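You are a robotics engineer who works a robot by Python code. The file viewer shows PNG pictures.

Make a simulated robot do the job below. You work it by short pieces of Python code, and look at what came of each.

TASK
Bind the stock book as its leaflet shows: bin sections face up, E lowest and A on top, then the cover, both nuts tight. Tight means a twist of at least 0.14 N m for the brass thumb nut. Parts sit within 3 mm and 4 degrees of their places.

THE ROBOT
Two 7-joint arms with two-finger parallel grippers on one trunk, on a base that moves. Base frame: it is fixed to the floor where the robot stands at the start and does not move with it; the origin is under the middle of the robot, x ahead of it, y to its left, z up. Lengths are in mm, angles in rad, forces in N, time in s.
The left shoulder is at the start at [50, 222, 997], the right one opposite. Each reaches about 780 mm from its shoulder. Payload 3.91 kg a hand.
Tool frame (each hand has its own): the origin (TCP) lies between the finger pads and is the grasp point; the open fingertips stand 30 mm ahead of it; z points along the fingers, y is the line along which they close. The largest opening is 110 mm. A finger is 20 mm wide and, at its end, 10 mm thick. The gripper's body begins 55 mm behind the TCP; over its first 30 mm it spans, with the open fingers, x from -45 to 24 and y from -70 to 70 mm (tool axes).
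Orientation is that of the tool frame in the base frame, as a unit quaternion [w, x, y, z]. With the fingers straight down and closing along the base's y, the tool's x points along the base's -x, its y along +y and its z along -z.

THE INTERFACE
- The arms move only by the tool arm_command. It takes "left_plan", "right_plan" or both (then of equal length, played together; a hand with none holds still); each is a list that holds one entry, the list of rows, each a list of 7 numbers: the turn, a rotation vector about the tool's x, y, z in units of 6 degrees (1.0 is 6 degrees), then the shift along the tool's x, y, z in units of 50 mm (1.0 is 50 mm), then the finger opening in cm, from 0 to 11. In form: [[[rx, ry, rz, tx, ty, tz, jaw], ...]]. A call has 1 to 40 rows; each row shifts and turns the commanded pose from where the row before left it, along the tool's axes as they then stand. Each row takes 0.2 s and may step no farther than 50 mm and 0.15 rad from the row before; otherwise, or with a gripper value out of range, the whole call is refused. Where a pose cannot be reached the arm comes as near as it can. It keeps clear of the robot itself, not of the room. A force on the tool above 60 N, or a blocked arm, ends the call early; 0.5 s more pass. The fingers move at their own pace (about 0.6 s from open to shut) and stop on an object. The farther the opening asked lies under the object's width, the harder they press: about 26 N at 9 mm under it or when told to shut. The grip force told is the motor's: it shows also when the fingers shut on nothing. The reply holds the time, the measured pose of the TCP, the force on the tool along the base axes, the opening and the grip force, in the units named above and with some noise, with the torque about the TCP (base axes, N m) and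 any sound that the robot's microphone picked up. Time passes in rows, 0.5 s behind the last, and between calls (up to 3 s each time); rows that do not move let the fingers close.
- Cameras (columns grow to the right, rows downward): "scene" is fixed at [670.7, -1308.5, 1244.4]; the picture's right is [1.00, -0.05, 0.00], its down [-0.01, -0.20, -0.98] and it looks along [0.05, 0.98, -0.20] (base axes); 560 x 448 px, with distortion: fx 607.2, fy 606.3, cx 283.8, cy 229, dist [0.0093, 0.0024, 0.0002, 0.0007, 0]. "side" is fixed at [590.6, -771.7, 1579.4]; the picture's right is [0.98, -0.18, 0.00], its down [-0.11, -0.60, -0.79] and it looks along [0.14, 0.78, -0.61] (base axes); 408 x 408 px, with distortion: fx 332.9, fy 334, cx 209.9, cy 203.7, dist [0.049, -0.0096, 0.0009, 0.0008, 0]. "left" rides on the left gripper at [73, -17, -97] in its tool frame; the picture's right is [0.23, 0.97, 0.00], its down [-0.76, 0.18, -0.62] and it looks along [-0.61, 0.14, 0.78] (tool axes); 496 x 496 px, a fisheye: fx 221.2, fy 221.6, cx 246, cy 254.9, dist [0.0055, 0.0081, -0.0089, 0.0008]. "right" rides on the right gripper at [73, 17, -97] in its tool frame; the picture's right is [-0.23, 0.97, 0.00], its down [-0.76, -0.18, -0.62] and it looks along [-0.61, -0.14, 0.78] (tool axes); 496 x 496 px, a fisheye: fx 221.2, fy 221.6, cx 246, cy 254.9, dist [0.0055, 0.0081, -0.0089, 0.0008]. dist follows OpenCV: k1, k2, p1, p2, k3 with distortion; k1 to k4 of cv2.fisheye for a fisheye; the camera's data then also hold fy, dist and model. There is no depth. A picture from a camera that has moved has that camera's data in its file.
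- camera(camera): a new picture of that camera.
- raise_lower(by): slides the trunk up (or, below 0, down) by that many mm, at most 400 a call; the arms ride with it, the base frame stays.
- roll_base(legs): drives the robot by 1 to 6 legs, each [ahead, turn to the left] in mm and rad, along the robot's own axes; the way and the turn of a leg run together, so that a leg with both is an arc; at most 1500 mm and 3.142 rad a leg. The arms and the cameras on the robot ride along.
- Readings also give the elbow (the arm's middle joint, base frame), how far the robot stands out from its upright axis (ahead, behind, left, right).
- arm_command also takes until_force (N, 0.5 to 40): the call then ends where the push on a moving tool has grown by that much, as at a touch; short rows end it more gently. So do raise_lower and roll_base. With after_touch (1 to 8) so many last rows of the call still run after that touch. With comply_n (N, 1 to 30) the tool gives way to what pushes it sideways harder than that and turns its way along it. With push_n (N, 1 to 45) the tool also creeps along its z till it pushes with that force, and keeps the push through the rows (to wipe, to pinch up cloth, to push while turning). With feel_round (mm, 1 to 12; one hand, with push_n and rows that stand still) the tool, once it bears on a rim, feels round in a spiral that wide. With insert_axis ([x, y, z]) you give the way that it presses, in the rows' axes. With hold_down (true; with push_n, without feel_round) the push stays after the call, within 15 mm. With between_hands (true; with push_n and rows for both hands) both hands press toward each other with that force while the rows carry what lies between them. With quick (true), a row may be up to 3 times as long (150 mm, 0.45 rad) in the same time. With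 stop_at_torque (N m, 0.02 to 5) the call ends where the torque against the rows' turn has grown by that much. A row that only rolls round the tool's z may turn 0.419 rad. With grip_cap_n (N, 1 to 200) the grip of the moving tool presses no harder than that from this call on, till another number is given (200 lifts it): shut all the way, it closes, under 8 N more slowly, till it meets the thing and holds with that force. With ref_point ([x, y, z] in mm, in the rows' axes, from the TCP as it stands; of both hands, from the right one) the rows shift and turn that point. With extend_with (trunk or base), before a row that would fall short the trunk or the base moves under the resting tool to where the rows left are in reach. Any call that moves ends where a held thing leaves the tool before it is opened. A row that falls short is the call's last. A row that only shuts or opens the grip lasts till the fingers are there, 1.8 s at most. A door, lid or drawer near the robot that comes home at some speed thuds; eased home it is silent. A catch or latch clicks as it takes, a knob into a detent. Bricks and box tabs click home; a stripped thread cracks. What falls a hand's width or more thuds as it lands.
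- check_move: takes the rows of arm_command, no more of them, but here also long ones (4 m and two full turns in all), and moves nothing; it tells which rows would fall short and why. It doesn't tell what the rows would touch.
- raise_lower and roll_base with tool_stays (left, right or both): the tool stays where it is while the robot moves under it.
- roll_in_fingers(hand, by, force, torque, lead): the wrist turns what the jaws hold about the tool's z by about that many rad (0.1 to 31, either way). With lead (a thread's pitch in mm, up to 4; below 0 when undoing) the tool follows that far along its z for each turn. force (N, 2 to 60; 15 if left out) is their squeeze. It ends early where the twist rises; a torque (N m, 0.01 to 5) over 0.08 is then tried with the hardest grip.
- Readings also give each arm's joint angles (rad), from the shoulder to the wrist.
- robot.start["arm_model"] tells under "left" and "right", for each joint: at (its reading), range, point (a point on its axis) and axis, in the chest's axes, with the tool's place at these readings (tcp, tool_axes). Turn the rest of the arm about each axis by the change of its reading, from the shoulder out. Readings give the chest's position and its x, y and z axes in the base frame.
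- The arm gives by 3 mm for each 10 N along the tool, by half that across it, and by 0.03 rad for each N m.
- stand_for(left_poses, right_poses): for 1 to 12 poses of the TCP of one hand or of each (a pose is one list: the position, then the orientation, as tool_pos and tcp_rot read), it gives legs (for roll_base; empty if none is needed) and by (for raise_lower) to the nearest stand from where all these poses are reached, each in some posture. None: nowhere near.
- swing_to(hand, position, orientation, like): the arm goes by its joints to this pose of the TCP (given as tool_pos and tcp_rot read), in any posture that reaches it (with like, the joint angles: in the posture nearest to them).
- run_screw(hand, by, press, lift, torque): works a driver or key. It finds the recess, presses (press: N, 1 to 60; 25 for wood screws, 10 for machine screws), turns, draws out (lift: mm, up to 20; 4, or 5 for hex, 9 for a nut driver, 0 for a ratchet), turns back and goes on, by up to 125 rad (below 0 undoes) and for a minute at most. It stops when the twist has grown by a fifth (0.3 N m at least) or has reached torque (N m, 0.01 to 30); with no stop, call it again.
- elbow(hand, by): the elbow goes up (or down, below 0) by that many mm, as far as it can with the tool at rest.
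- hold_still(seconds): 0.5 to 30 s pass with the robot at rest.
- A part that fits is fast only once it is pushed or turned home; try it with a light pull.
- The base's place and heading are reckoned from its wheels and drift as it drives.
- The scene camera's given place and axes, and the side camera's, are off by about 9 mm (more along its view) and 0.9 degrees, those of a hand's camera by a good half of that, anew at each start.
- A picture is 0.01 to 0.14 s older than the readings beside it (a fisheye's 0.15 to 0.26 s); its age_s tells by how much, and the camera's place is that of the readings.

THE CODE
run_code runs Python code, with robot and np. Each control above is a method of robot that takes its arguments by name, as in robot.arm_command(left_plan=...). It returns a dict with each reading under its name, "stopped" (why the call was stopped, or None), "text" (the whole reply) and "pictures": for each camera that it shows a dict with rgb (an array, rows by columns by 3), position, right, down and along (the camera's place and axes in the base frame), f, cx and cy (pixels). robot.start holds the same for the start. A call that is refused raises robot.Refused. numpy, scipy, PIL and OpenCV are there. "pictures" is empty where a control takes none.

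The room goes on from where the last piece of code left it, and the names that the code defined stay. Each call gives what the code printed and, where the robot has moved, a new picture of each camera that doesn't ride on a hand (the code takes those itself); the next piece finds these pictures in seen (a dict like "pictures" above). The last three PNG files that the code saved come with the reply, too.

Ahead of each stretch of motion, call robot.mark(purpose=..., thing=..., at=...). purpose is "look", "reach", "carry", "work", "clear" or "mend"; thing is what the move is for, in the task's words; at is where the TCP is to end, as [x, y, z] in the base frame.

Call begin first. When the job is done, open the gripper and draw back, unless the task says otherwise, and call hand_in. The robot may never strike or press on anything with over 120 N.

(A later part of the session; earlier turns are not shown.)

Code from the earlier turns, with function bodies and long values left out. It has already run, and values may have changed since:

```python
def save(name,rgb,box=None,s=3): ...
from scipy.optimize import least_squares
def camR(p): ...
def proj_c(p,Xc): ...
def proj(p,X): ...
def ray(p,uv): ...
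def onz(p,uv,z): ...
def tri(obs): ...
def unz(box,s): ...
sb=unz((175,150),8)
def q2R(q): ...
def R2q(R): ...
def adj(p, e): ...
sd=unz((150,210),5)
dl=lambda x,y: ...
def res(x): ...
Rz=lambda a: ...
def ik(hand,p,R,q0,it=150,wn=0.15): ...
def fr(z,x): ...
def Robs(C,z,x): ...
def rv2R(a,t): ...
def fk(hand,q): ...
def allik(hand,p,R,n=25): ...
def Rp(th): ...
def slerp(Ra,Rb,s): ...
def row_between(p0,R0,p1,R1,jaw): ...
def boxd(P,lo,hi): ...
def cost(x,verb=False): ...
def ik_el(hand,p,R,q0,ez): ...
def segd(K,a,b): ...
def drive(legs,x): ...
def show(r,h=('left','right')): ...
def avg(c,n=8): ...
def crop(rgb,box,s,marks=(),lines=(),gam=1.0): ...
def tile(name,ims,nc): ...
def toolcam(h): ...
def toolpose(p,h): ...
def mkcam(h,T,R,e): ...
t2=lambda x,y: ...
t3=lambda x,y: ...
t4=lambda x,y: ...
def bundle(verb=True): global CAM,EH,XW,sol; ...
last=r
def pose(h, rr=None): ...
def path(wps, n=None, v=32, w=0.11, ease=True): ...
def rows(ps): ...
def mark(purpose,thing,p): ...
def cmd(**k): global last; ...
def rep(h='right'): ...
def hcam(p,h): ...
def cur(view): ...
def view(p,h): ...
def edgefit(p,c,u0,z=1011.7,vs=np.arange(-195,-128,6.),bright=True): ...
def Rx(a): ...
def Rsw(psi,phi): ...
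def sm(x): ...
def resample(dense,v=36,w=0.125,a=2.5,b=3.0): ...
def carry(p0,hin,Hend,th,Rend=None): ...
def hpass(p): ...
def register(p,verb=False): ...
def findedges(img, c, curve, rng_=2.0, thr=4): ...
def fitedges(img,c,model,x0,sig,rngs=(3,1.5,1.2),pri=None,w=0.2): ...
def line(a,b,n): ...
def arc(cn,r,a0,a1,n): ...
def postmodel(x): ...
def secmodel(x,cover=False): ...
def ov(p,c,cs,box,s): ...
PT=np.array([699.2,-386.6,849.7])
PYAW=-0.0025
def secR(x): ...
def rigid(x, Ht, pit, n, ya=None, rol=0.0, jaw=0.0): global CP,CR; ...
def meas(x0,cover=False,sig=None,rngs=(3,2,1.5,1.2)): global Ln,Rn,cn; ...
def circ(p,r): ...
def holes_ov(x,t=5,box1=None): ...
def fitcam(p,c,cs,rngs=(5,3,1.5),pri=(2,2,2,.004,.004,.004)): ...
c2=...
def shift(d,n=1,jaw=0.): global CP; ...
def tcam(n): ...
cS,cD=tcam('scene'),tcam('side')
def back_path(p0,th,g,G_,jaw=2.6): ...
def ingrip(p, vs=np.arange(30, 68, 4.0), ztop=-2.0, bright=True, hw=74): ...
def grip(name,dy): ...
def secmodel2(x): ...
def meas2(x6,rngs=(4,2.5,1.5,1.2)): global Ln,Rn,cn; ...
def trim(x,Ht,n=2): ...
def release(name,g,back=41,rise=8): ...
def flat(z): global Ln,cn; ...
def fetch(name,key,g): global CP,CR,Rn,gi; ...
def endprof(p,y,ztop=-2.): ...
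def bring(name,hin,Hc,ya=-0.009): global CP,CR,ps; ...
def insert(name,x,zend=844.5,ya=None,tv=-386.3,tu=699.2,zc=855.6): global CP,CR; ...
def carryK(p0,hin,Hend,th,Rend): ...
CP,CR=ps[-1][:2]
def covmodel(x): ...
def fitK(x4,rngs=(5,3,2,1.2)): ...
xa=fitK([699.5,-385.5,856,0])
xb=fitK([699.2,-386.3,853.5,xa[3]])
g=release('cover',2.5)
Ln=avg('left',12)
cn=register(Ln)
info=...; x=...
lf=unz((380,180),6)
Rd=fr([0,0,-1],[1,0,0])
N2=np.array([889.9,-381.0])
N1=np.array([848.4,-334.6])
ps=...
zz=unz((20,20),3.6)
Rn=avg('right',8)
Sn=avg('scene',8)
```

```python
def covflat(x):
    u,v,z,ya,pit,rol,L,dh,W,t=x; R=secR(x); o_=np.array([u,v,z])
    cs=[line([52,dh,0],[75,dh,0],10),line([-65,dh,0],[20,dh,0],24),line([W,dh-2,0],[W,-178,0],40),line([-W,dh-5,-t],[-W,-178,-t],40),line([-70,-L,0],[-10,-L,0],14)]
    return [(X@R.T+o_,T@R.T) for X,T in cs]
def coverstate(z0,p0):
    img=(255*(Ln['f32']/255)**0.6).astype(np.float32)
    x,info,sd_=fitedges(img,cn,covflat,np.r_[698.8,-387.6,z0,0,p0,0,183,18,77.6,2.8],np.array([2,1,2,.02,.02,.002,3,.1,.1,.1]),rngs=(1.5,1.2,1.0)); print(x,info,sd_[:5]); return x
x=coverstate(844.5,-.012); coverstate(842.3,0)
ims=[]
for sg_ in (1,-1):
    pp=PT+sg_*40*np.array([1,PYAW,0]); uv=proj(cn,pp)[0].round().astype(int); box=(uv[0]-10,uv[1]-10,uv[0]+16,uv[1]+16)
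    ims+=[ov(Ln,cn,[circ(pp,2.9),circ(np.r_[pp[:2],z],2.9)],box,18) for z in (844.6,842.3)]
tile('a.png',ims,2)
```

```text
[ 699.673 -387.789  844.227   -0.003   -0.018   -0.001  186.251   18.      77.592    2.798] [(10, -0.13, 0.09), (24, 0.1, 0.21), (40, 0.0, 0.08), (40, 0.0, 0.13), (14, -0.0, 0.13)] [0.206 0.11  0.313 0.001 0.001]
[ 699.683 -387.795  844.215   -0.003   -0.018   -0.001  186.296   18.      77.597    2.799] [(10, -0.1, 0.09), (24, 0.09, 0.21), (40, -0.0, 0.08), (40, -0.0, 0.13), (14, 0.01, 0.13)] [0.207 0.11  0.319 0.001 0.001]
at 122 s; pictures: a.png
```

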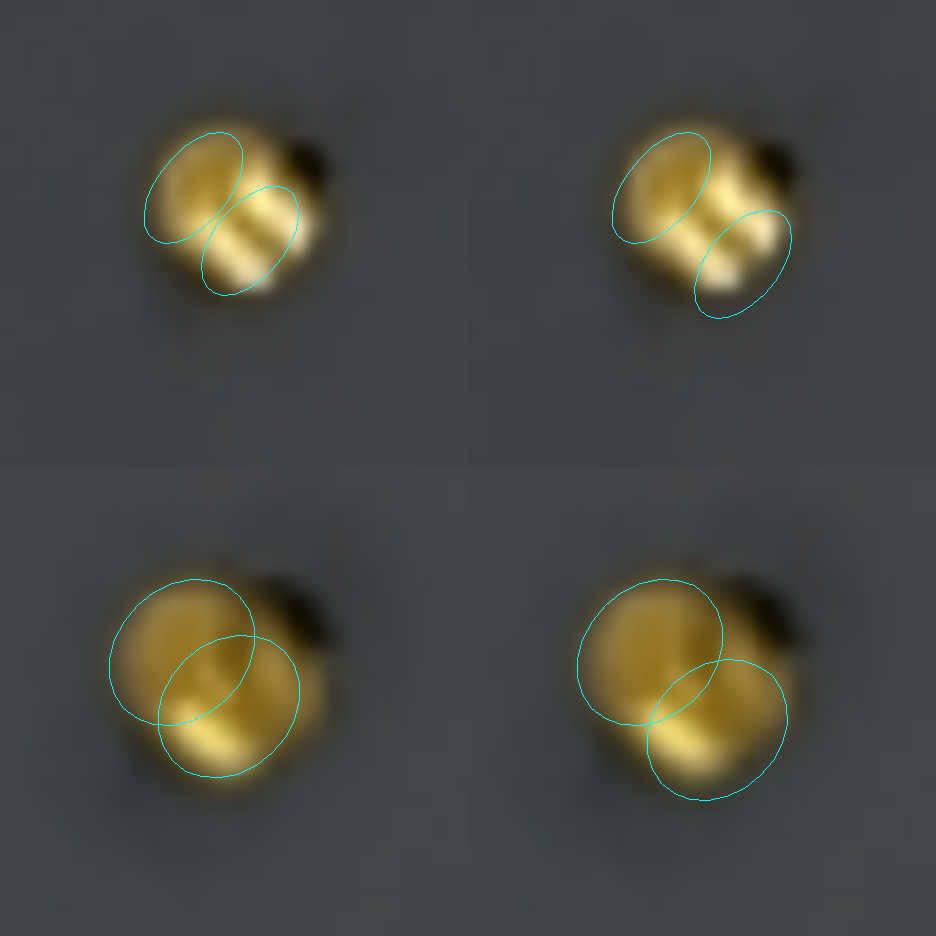

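```python
CP=CP+[0,0,2.5]
PR=np.array([701.,-405,883])
ps=path([(CP,CR,g),(CP+[2,8,36],slerp(CR,Rd,0.06),g),(np.array([703,-530,940]),slerp(CR,Rd,0.5),3.8),(PR+[0,-14,32],slerp(CR,Rd,0.96),3.6),(PR,Rd,3.6)],v=36,w=0.115)
t=robot.check_move(right_plan=[rows(ps)])['text']; print(len(ps),t); assert t.startswith('every')
mark('mend','cover',PR); cmd(right_plan=[rows(ps)]); rep(); CP,CR=ps[-1][:2]
Ln=avg('left',6); Rn=avg('right',6); save('a.png',Ln['rgb'],(0,0,330,300),3.4); save('b.png',Rn['rgb'],None,2)
```

```text
17 every row is in reach
t 125.3 stop None right [ 700.218 -404.343  881.   ] z [-0.0017, 0.0023, -1.0] x [1.0, 0.0019, -0.0017] F [ 0.603 -0.078 -0.1  ] M [-0.001  0.032 -0.02 ] gap 36.3 0.0 
   q [1.838, 0.962, -1.953, 2.126, -1.524, 1.351, 1.108] el [ 556.066 -648.604 1132.1  ] chest z 1091.1
at 125 s; pictures: scene, side, a.png, b.png
```

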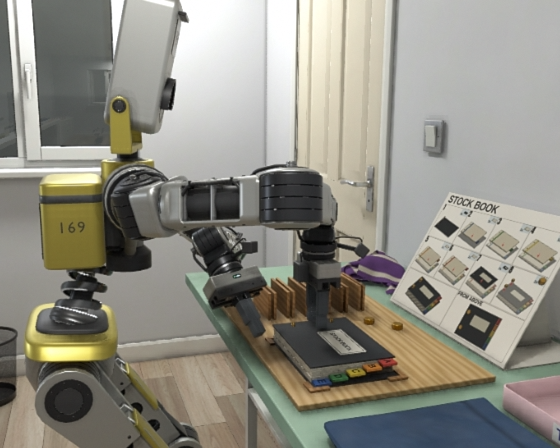

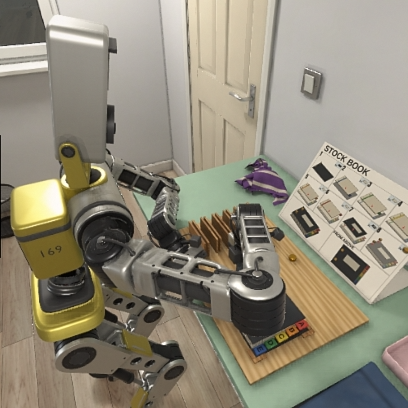

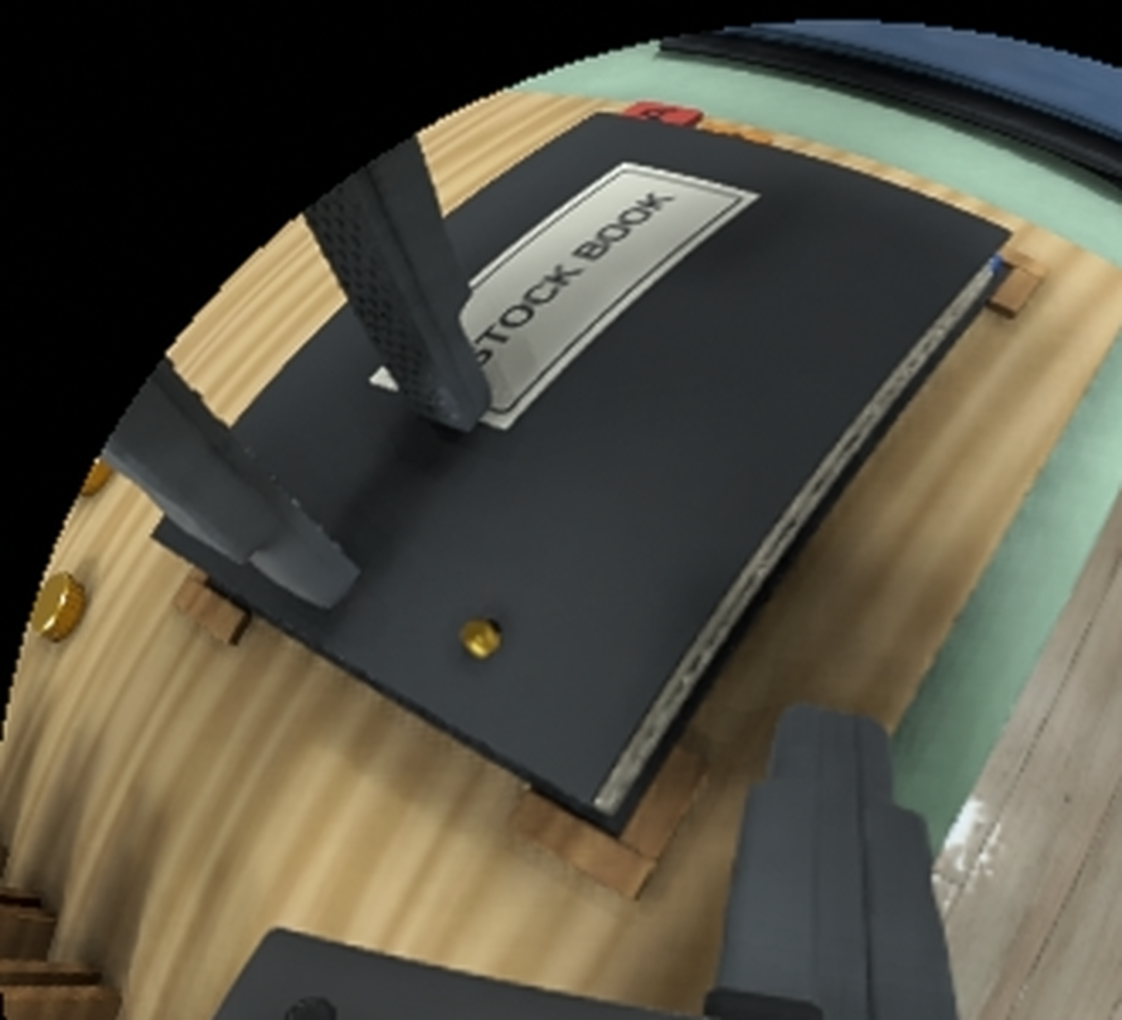

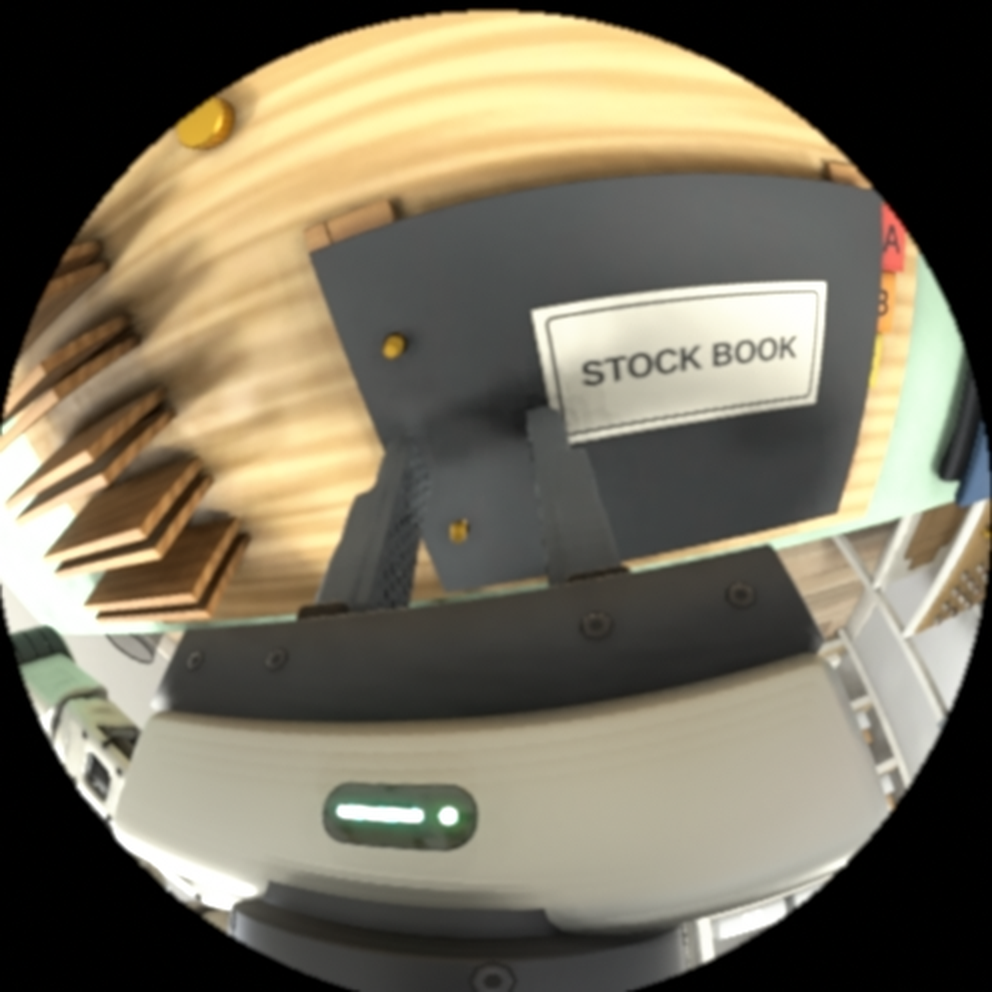

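```python
C_=CP.copy()
rw=shift([0,0,-13],7)+shift([0,1.2,-0.4],1)+shift([0,0.6,-1.2],1)+shift([0,0,-1.0],1)
mark('mend','cover',[701,-403,872]); cmd(right_plan=[rw],until_force=2.5,after_touch=3); rep(); print(last['text'][:400])
Ln=avg('left',10); cn=register(Ln); x=coverstate(843,-.008); x=coverstate(841.7,0)
crop(Ln['rgb'],(35,110,215,260),7,gam=.6).save('c.png')
```

```text
t 127.7 stop None right [ 698.621 -402.712  873.1  ] z [-0.0037, 0.0026, -1.0] x [1.0, 0.0019, -0.0037] F [-1.064 -0.41   0.3  ] M [ 0.002  0.041 -0.01 ] gap 0.1 18.5 
   q [1.817, 0.956, -1.96, 2.126, -1.545, 1.337, 1.115] el [ 561.693 -646.228 1127.5  ] chest z 1091.1 
clock: 127.7
left_tool_pos: [665.5, -196.5, 860.8]
left_tcp_rot: [0.146, 0.815, -0.431, 0.359]
left_force: [-0.2, 0.6, 0.0]
left_moment: [-0.02, -0.02, 0.02]
left_finger_gap: 0.0
left_finger_force: 20.2
left_joint angles: [0.92, -0.023, -1.538, 2.066, -2.717, 1.339, 0.703]
left_elbow: [597.1, 182.0, 910.8]
right_tool_pos: [785.2, -183.6, 873.1]
right_tcp_rot: [-0.001, 0.989, 0.147, -0.002]
right_f
reg 15 [ 0.317  0.012 -0.041 -0.103 -0.015 -0.233] 0.8980216519291656
[ 699.747 -387.648  841.674   -0.004   -0.004   -0.     186.423   18.001   77.589    2.798] [(10, -0.18, 0.1), (24, 0.1, 0.22), (31, -0.01, 0.12), (40, 0.01, 0.16), (14, 0.0, 0.1)] [0.201 0.111 0.314 0.001 0.001]
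[ 699.766 -387.66   841.643   -0.004   -0.004   -0.     186.448   18.001   77.592    2.799] [(10, -0.2, 0.08), (24, 0.09, 0.23), (32, 0.0, 0.19), (40, 0.01, 0.16), (14, -0.02, 0.1)] [0.199 0.11  0.316 0.001 0.001]
at 128 s; pictures: scene, side, c.png
```

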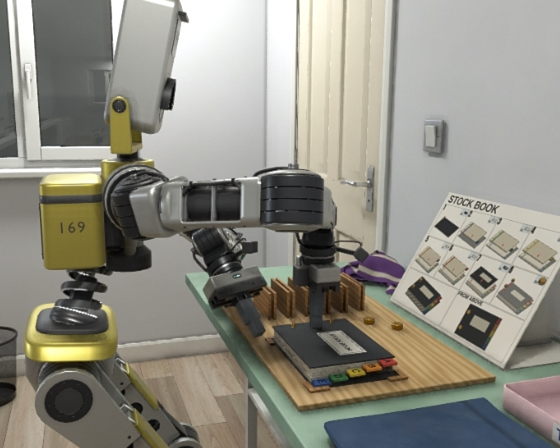

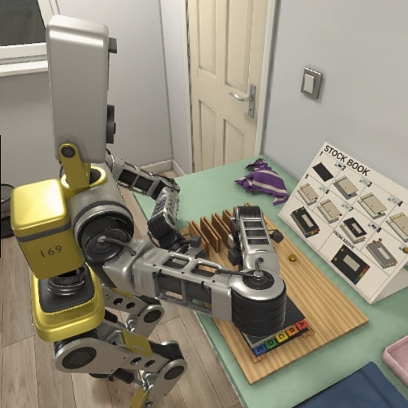

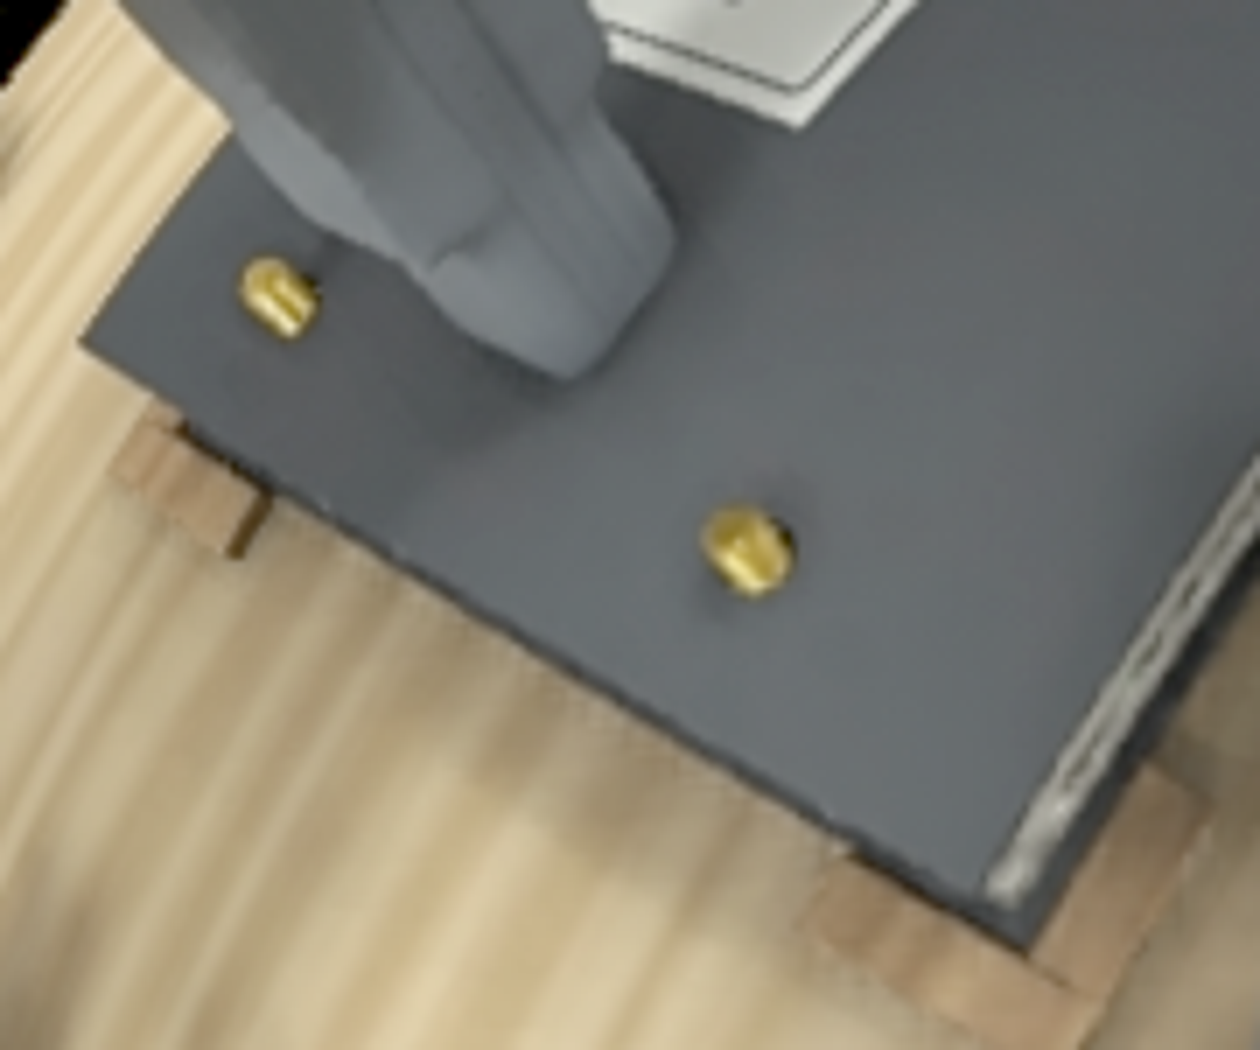

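```python
Rn=avg('right',2); T,R,c=view(Rn,'right'); print(T,R); CP=(T+np.array([700.2,-402.5,873.1]))/2
ps=path([(CP,CR,0.),(CP+[8,1,26],Rd,1.0),(np.array([800,-391,905]),Rd,4.0),(np.r_[N2+[-8,-1],888],Rd,4.0),(np.r_[N2,858],Rd,4.0)],v=36)
t=robot.check_move(right_plan=[rows(ps)])['text']; print(len(ps),t); assert t.startswith('every')
mark('reach','brass thumb nut',np.r_[N2,843.5]); cmd(right_plan=[rows(ps)]); rep(); CP,CR=ps[-1][:2]
Rn=avg('right',8); T,R,c=view(Rn,'right'); print(T,R)
ov(Rn,c,[circ(np.r_[N2,820.5],11),circ(np.r_[N2,811.5],11),circ(np.r_[N1,820.5],11),circ(np.r_[N1,811.5],11)],(130,160,310,300),7).save('a.png')
```

```text
[ 699.532 -403.064  873.937] [[ 1.     0.    -0.002]
 [ 0.    -1.     0.004]
 [-0.002 -0.004 -1.   ]]
10 every row is in reach
t 129.8 stop None right [ 891.451 -380.915  857.4  ] z [-0.004, 0.0006, -1.0] x [1.0, -0.0001, -0.004] F [ 0.421 -0.336  0.3  ] M [ 0.01  -0.003  0.03 ] gap 40.4 0.1 
   q [1.655, 0.464, -1.878, 1.154, -1.388, 1.356, 0.637] el [ 649.602 -531.856 1104.7  ] chest z 1087.8 
[ 891.542 -380.412  857.154] [[ 1.    -0.    -0.002]
 [-0.    -1.     0.001]
 [-0.002 -0.001 -1.   ]]
at 130 s; pictures: scene, side, a.png
```

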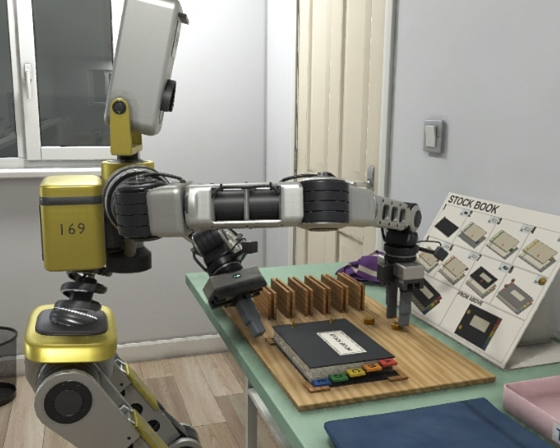

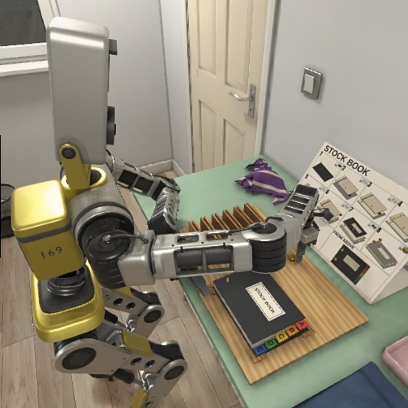

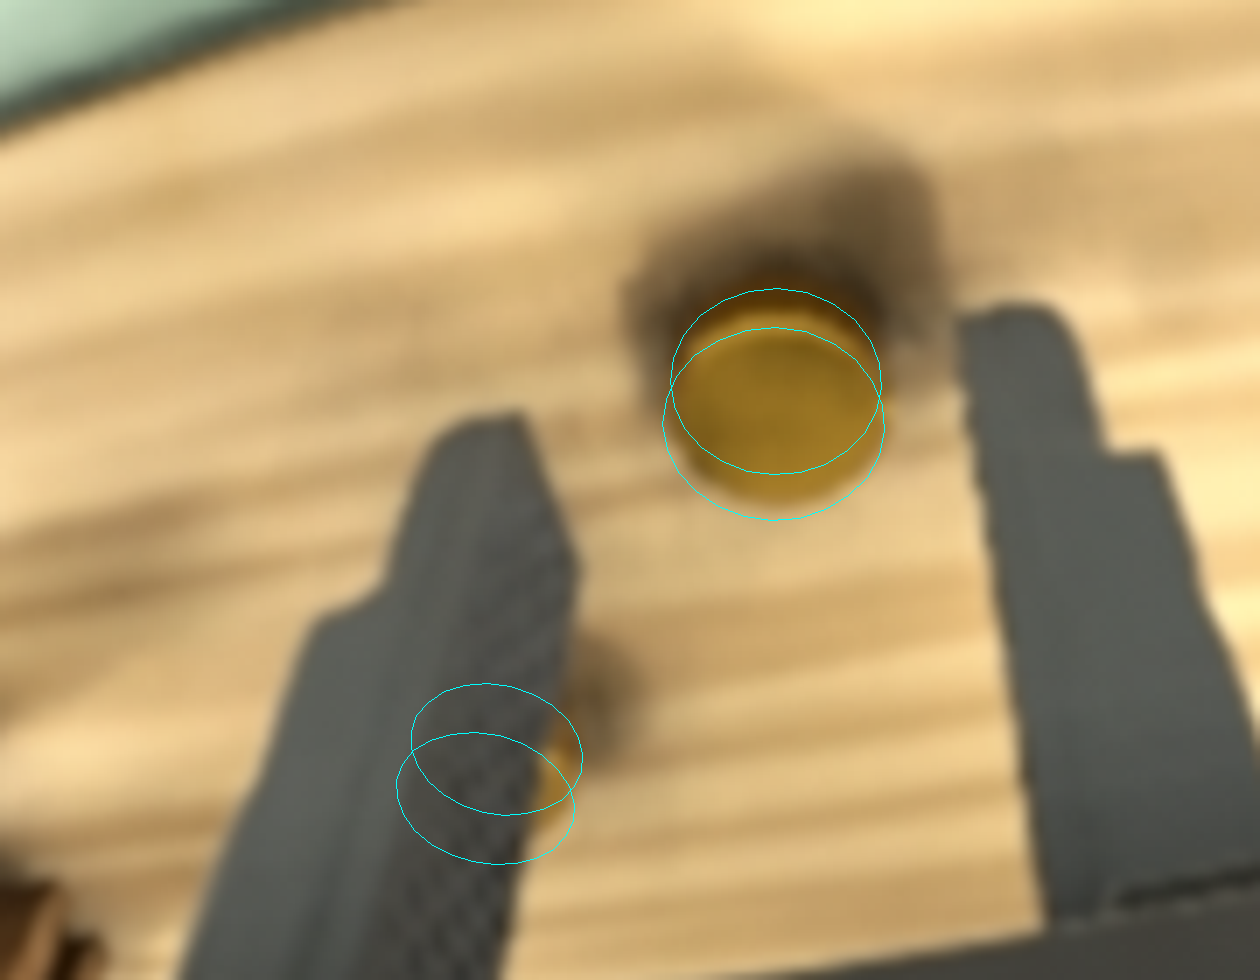

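```python
def nutmodel(cpos,full=True):
    def m(x):
        u,v,z,r,h=x; d=np.array([u,v])-cpos[:2]; a=np.arctan2(d[1],d[0])
        return [arc([u,v,z+h-0.6],r-0.3,a-1.5,a+1.5,16),arc([u,v,z+h-1.2],r,a+np.pi-1.0,a+np.pi+1.0,12),arc([u,v,z+.6],r-.2,a+np.pi-1.3,a+np.pi+1.3,12)]
    return m
m=nutmodel(c['position'])
xn,info,sd_=fitedges(Rn['f32'],c,m,[891.8,-381,811.5,11,9],np.array([3,3,.3,1,1]),rngs=(2,1.5,1.2)); print(xn,info)
ov(Rn,c,m(xn),(210,185,270,245),12).save('a.png')
d=np.r_[xn[:2],843.3]-T; print(d)
assert np.abs(d[:2]).max()<3
mark('reach','brass thumb nut',CP+d)
rw=shift(d*[1,1,.45],1,3.4)+shift(d*[0,0,.35],1,3.0)+shift(d*[0,0,.2],1,3.0)
cmd(right_plan=[rw],until_force=3); rep()
Rn=avg('right',8); T,R,c=view(Rn,'right'); print(T)
m=nutmodel(c['position']); xn2,info,sd_=fitedges(Rn['f32'],c,m,xn,np.array([3,3,.3,.3,.3]),rngs=(3,1.5,1.2)); print(xn2,info,xn2[:3]-T)
Sn=avg('scene',8)
tile('b.png',[ov(Rn,c,m(xn2),(190,185,290,275),7),crop(Sn['rgb'],(378,300,418,336),17.5)],2)
```

```text
[ 892.758 -382.332  811.493   10.711   12.737] [(16, -0.01, 0.27), (11, -0.0, 0.18), (6, -0.02, 0.42)]
[  1.216  -1.92  -13.854]
t 130.8 stop None right [ 892.883 -383.437  843.7  ] z [-0.004, 0.0006, -1.0] x [1.0, -0.0001, -0.004] F [-0.125 -0.067  0.   ] M [-0.007  0.012 -0.03 ] gap 30.3 0.1 
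   q [1.628, 0.463, -1.883, 1.134, -1.396, 1.333, 0.623] el [ 653.307 -533.079 1097.6  ] chest z 1087.8 
[ 893.099 -383.696  843.35 ]
[ 892.415 -382.778  811.498   10.832   10.829] [(16, 0.03, 0.4), (11, 0.01, 0.33), (12, -0.12, 0.25)] [ -0.685   0.917 -31.852]
at 131 s; pictures: scene, side, a.png, b.png
```

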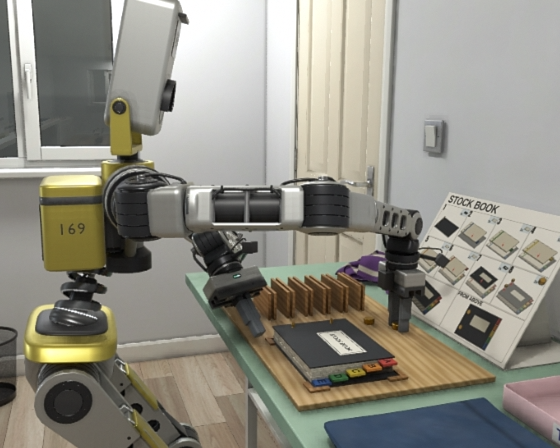

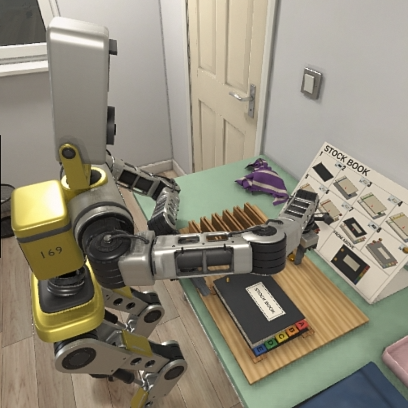

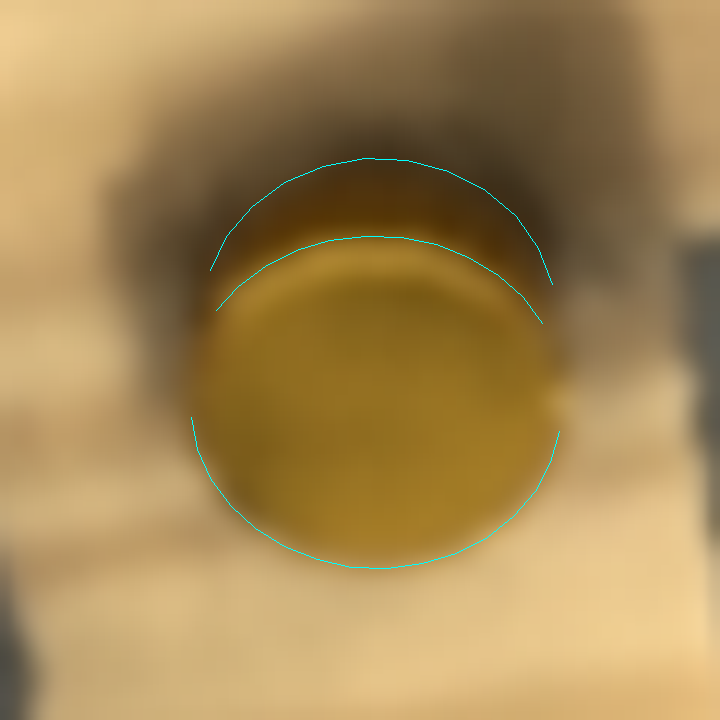

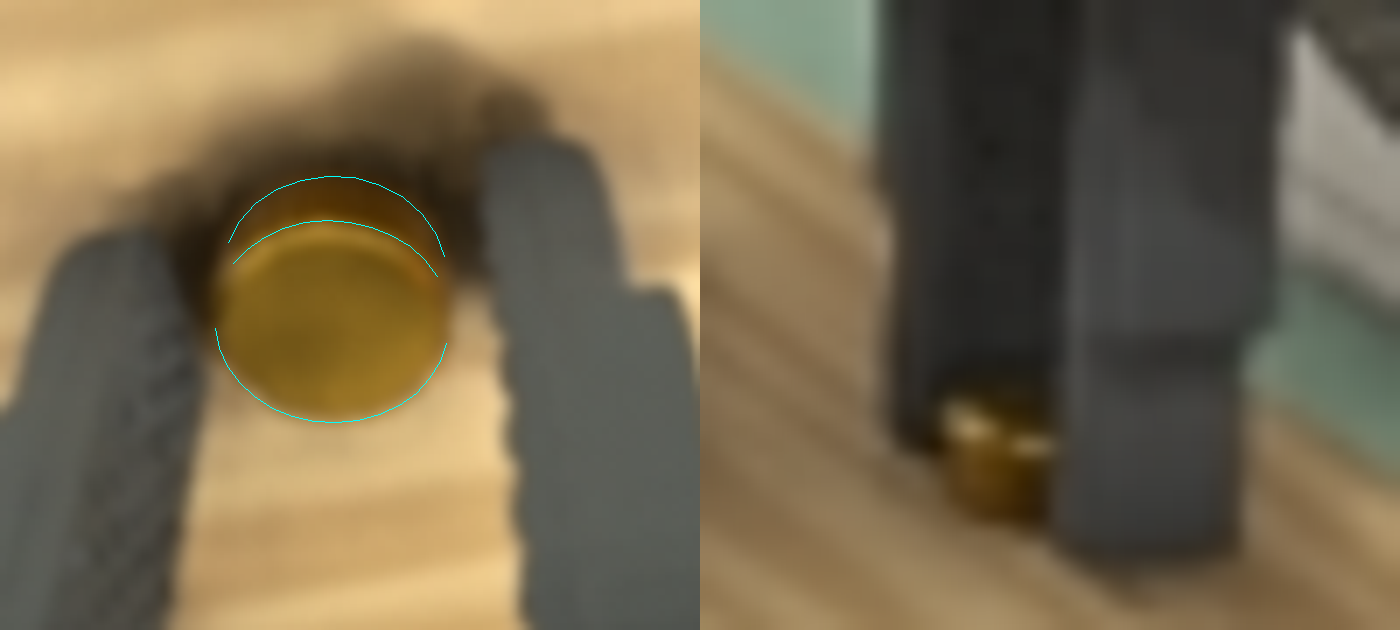

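```python
mark('reach','brass thumb nut',CP)
cmd(right_plan=[shift([-0.5,0.6,0],1,2.4)+shift([0,0,0],2,0.)]); rep()
assert 18<last['right_finger_gap']<24
P2=PT+40*np.array([1,PYAW,0]); P1=PT-40*np.array([1,PYAW,0])
off=CP-(T+[-0.5,0.6,0]); print(off)
tg=P2+[0,0,36.0]+[0.5,0,0]
ps=path([(CP,CR,0.),(CP+[-6,0,32],Rd,0.),(np.array([815,-385,900]),Rd,0.),(tg+[10,0,11],Rd,0.),(tg,Rd,0.)],v=32)
t=robot.check_move(right_plan=[rows(ps)])['text']; print(len(ps),t); assert t.startswith('every')
mark('carry','brass thumb nut',tg); cmd(right_plan=[rows(ps)]); rep(); CP,CR=ps[-1][:2]
Rn=avg('right',10); T,R,c=view(Rn,'right'); print(T); Ln=avg('left',12); cn=register(Ln); Sn=avg('scene',10)
tile('a.png',[crop(Rn['rgb'],(190,175,290,275),7),crop(Ln['rgb'],(35,110,115,190),8.75,gam=.7),crop(Sn['rgb'],(310,300,354,344),16),ov(Ln,cn,[circ(P2,2.9),circ(P2+[0,0,4],11),circ(P2+[0,0,14.5],11)],(35,110,115,190),8.75)],2)
```

```text
t 132.0 stop None right [ 891.447 -383.003  842.3  ] z [-0.004, 0.0006, -1.0] x [1.0, -0.0001, -0.004] F [-0.499 -0.267  0.4  ] M [-0.022 -0.004  0.   ] gap 20.7 26.2 
   q [1.63, 0.464, -1.885, 1.141, -1.398, 1.333, 0.628] el [ 655.704 -531.713 1099.5  ] chest z 1087.8 
[-1.983  0.776  0.796]
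9 every row is in reach
t 134.1 stop None right [ 740.598 -389.27   885.1  ] z [-0.004, 0.0006, -1.0] x [1.0, -0.0001, -0.004] F [-0.363  0.527 -0.1  ] M [-0.01   0.003  0.   ] gap 20.7 26.4 
   q [1.792, 0.843, -1.902, 1.955, -1.492, 1.363, 1.059] el [ 585.37  -624.547 1135.1  ] chest z 1092.4 
[ 740.221 -388.716  885.34 ]
reg 16 [ 0.126  0.01   0.364  0.028  0.122 -0.05 ] 0.3502924966818757
at 134 s; pictures: scene, side, a.png
```

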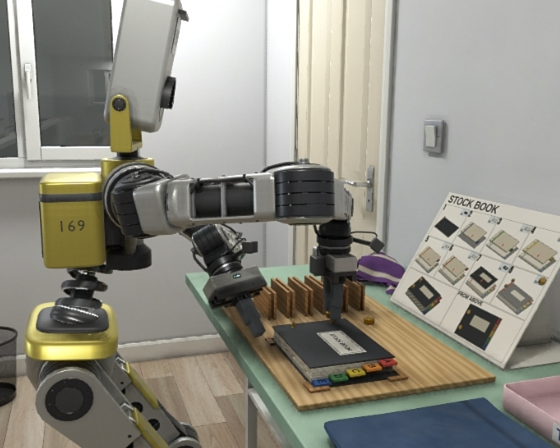

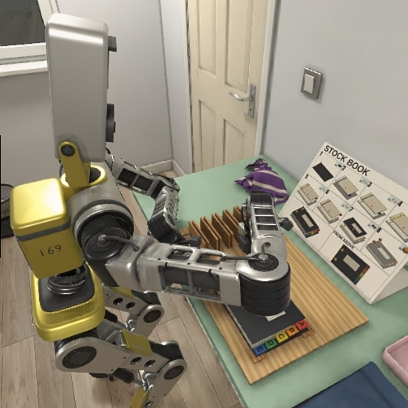

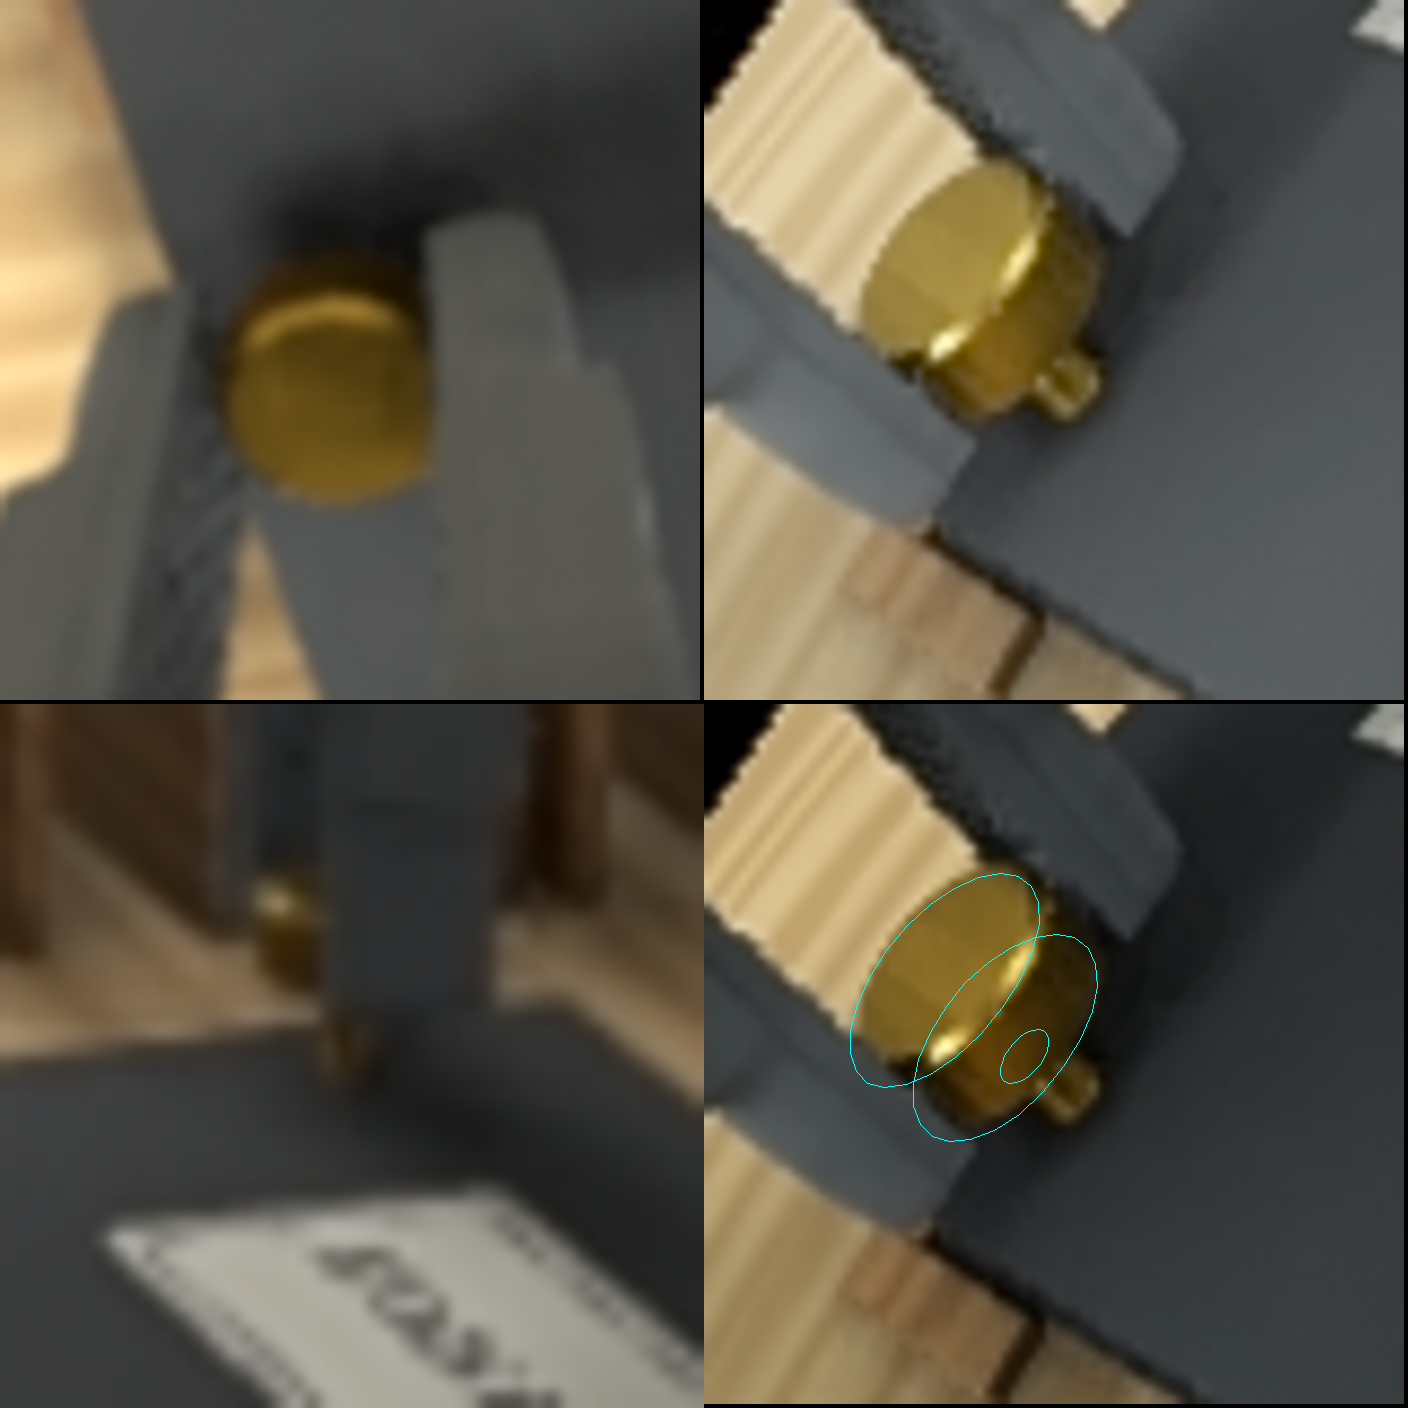

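```python
XC=np.array([699.5,-387.65,841.7,-0.004,0,0,186.3,18,77.3,2.8])
def covedges():
    u,v,z,ya,pit,rol,L,dh,W,t=XC; R=secR(XC); o_=XC[:3]
    cs=[line([W,12,0],[W,-150,0],30),line([45,dh,0],[74,dh,0],10),line([-70,dh,0],[-30,dh,0],8),line([-W,-45,0],[-W,-150,0],8),line([70,-L,0],[-60,-L,0],20)]
    return [(X@R.T+o_,T@R.T) for X,T in cs]
def nutcurves(x,cp,sides=True):
    u,v,z,r,h=x; d=np.array([u,v])-cp[:2]; a=np.arctan2(d[1],d[0])
    return [arc([u,v,z+h-0.7],r-0.5,a-1.1,a+1.1,14),arc([u,v,z+h-1.3],r-.1,a+np.pi-.9,a+np.pi+.9,10),arc([u,v,z+.5],r-.3,a+np.pi-1.1,a+np.pi+1.1,12)]
def nutfit(x0,useL=(0,2),useR=(0,1)):
    global c2
    c2=fitcam(Rn,c,covedges(),rngs=(4,2,1.2),pri=(1.5,1.5,1.5,.004,.004,.004)); print('cam shift',c2['position']-c['position'])
    x=np.array(x0,float); gL=(255*(Ln['f32']/255)**0.7).astype(np.float32); gR=(255*(Rn['f32']/255)**0.7).astype(np.float32)
    for rg in (2.5,1.5,1.0):
        it=[(gL,cn,i) for i in useL]+[(gR,c2,i) for i in useR]
        Es=[findedges(g_,cc,nutcurves(x,cc['position'])[i],rg) for g_,cc,i in it]
        fs=lambda x:[((proj(cc,nutcurves(x,cc['position'])[i][0])-e)*n).sum(1)[ok] for (g_,cc,i),(e,n,ok) in zip(it,Es)]
        x=least_squares(lambda x:np.concatenate([k/.25 for k in fs(x)]+[(x-x0)/[3,3,3,.3,.6]]),x,loss='cauchy').x
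    print('nut',x,[(len(k),np.median(k).round(2),k.std().round(2)) if len(k) else 0 for k in fs(x)])
    uv=proj(cn,x[:3]+[0,0,5])[0].astype(int); uv2=proj(c2,x[:3]+[0,0,5])[0].astype(int)
    tile('a.png',[ov(Ln,cn,nutcurves(x,cn['position']),(uv[0]-28,uv[1]-28,uv[0]+28,uv[1]+28),11),ov(Rn,c2,nutcurves(x,c2['position']),(uv2[0]-28,uv2[1]-28,uv2[0]+28,uv2[1]+28),11)],2)
    ov(Rn,c2,covedges()+[circ(P1,2.9),circ(P2,2.9)],(120,40,496,330),3).save('b.png')
    return x
xn=nutfit([739.5,-388,853.5,11,10.5]); print(xn[:3]-P2)
```

```text
[(30, -0.0), (10, -0.01), (4, 0.04), (1, -0.55), (18, 0.03)]
cam shift [0.05  1.083 1.538]
nut [ 738.682 -387.659  854.113   11.194   11.725] [(14, np.float64(0.01), np.float64(0.21)), (11, np.float64(-0.01), np.float64(0.26)), (12, np.float64(-0.02), np.float64(0.34)), (8, np.float64(-0.01), np.float64(0.3))]
[-0.518 -0.959  4.413]
at 134 s; pictures: a.png, b.png
```

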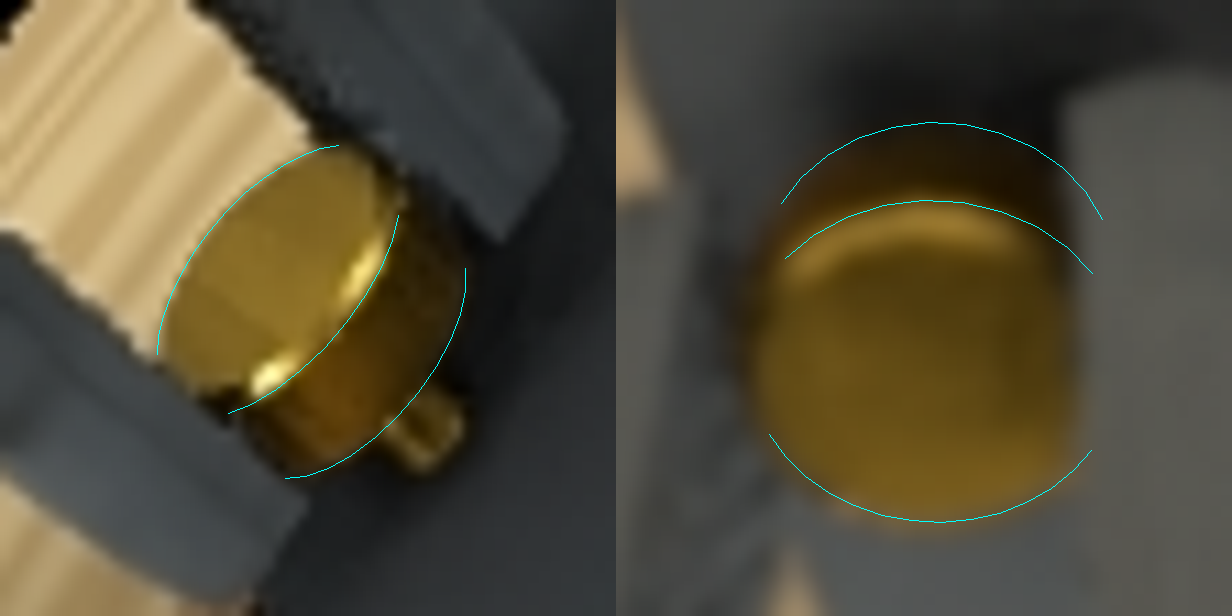

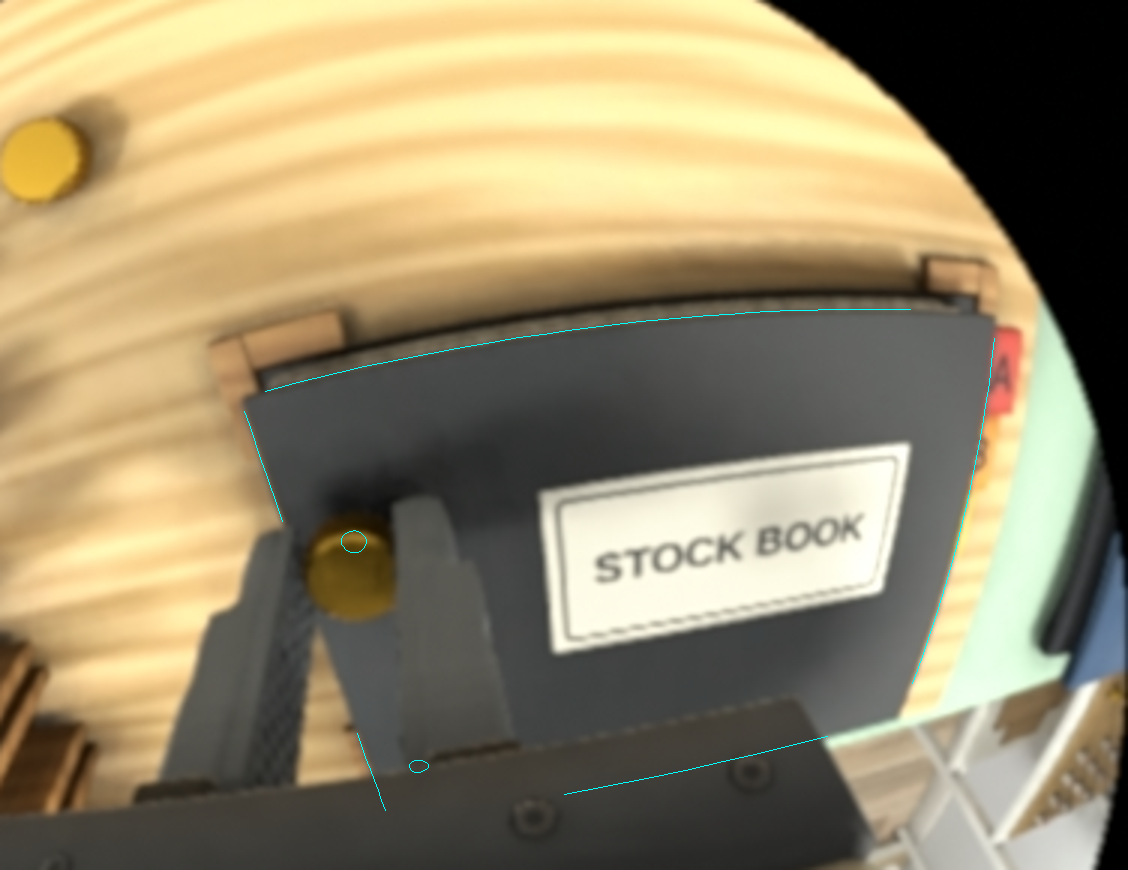

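```python
z_before=T[2]; C_=CP.copy()
rw=shift([0.5,1.0,-1.6],1)+shift([0,0,-10],8)
mark('carry','brass thumb nut',C_+[0.5,1,-7]); cmd(right_plan=[rw],until_force=4); rep(); print([l for l in last['text'].split('\n') if not l.startswith(('left_','right_'))])
Rn=avg('right',10); T,R,c=view(Rn,'right'); print(T); Ln=avg('left',12); cn=register(Ln)
xn1=nutfit(np.r_[P2[:2],xn[2]+T[2]-z_before,11.2,11.7]); print(xn1[:3]-P2)
```

```text
t 135.7 stop stopped in row 5 (right hand): the force on the tool changed by as much as was asked; the commanded pose now lies on the row's line, as far along as the tool got right [ 740.603 -386.138  882.7  ] z [-0.002, 0.0003, -1.0] x [1.0, -0.0001, -0.002] F [-0.231 -0.766 -0.6  ] M [-0.045  0.024 -0.03 ] gap 20.7 25.9 
   q [1.782, 0.836, -1.906, 1.953, -1.503, 1.356, 1.065] el [ 586.078 -624.969 1129.9  ] chest z 1092.4 
['clock: 135.7', "right joints allow a turn about the tool's z of: [1.92, -4.014]", 'trunk travel left (down, up): [-335.0, 147.0]', 'robot x, y, heading: [374.3, -85.7, 0.273]', 'stands out: [510.0, 293.0, 293.0, 498.0]', 'chest position: [376.3, -83.7, 1092.4]', 'chest axes: [[0.9629, 0.2698, 0.0], [-0.2698, 0.9629, 0.0001], [0.0001, -0.0001, 1.0]]', "stopped in row 5 (right hand): the force on the tool changed by as much as was asked; the commanded pose now lies on the row's line, as far along as the tool got"]
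[ 740.839 -386.744  881.947]
reg 16 [ 0.149  0.208  0.077 -0.231  0.042 -0.352] 0.781505803850913
[(29, -0.01), (10, 0.01), (3, 0.21), (2, 0.03), (17, 0.03)]
cam shift [-0.023  0.099  0.218]
nut [ 739.328 -386.334  849.567   11.127   12.309] [(13, np.float64(-0.06), np.float64(0.33)), (12, np.float64(-0.01), np.float64(0.33)), (13, np.float64(0.05), np.float64(0.37)), (8, np.float64(-0.02), np.float64(0.11))]
[ 0.128  0.366 -0.133]
at 136 s; pictures: scene, side, a.png, b.png
```

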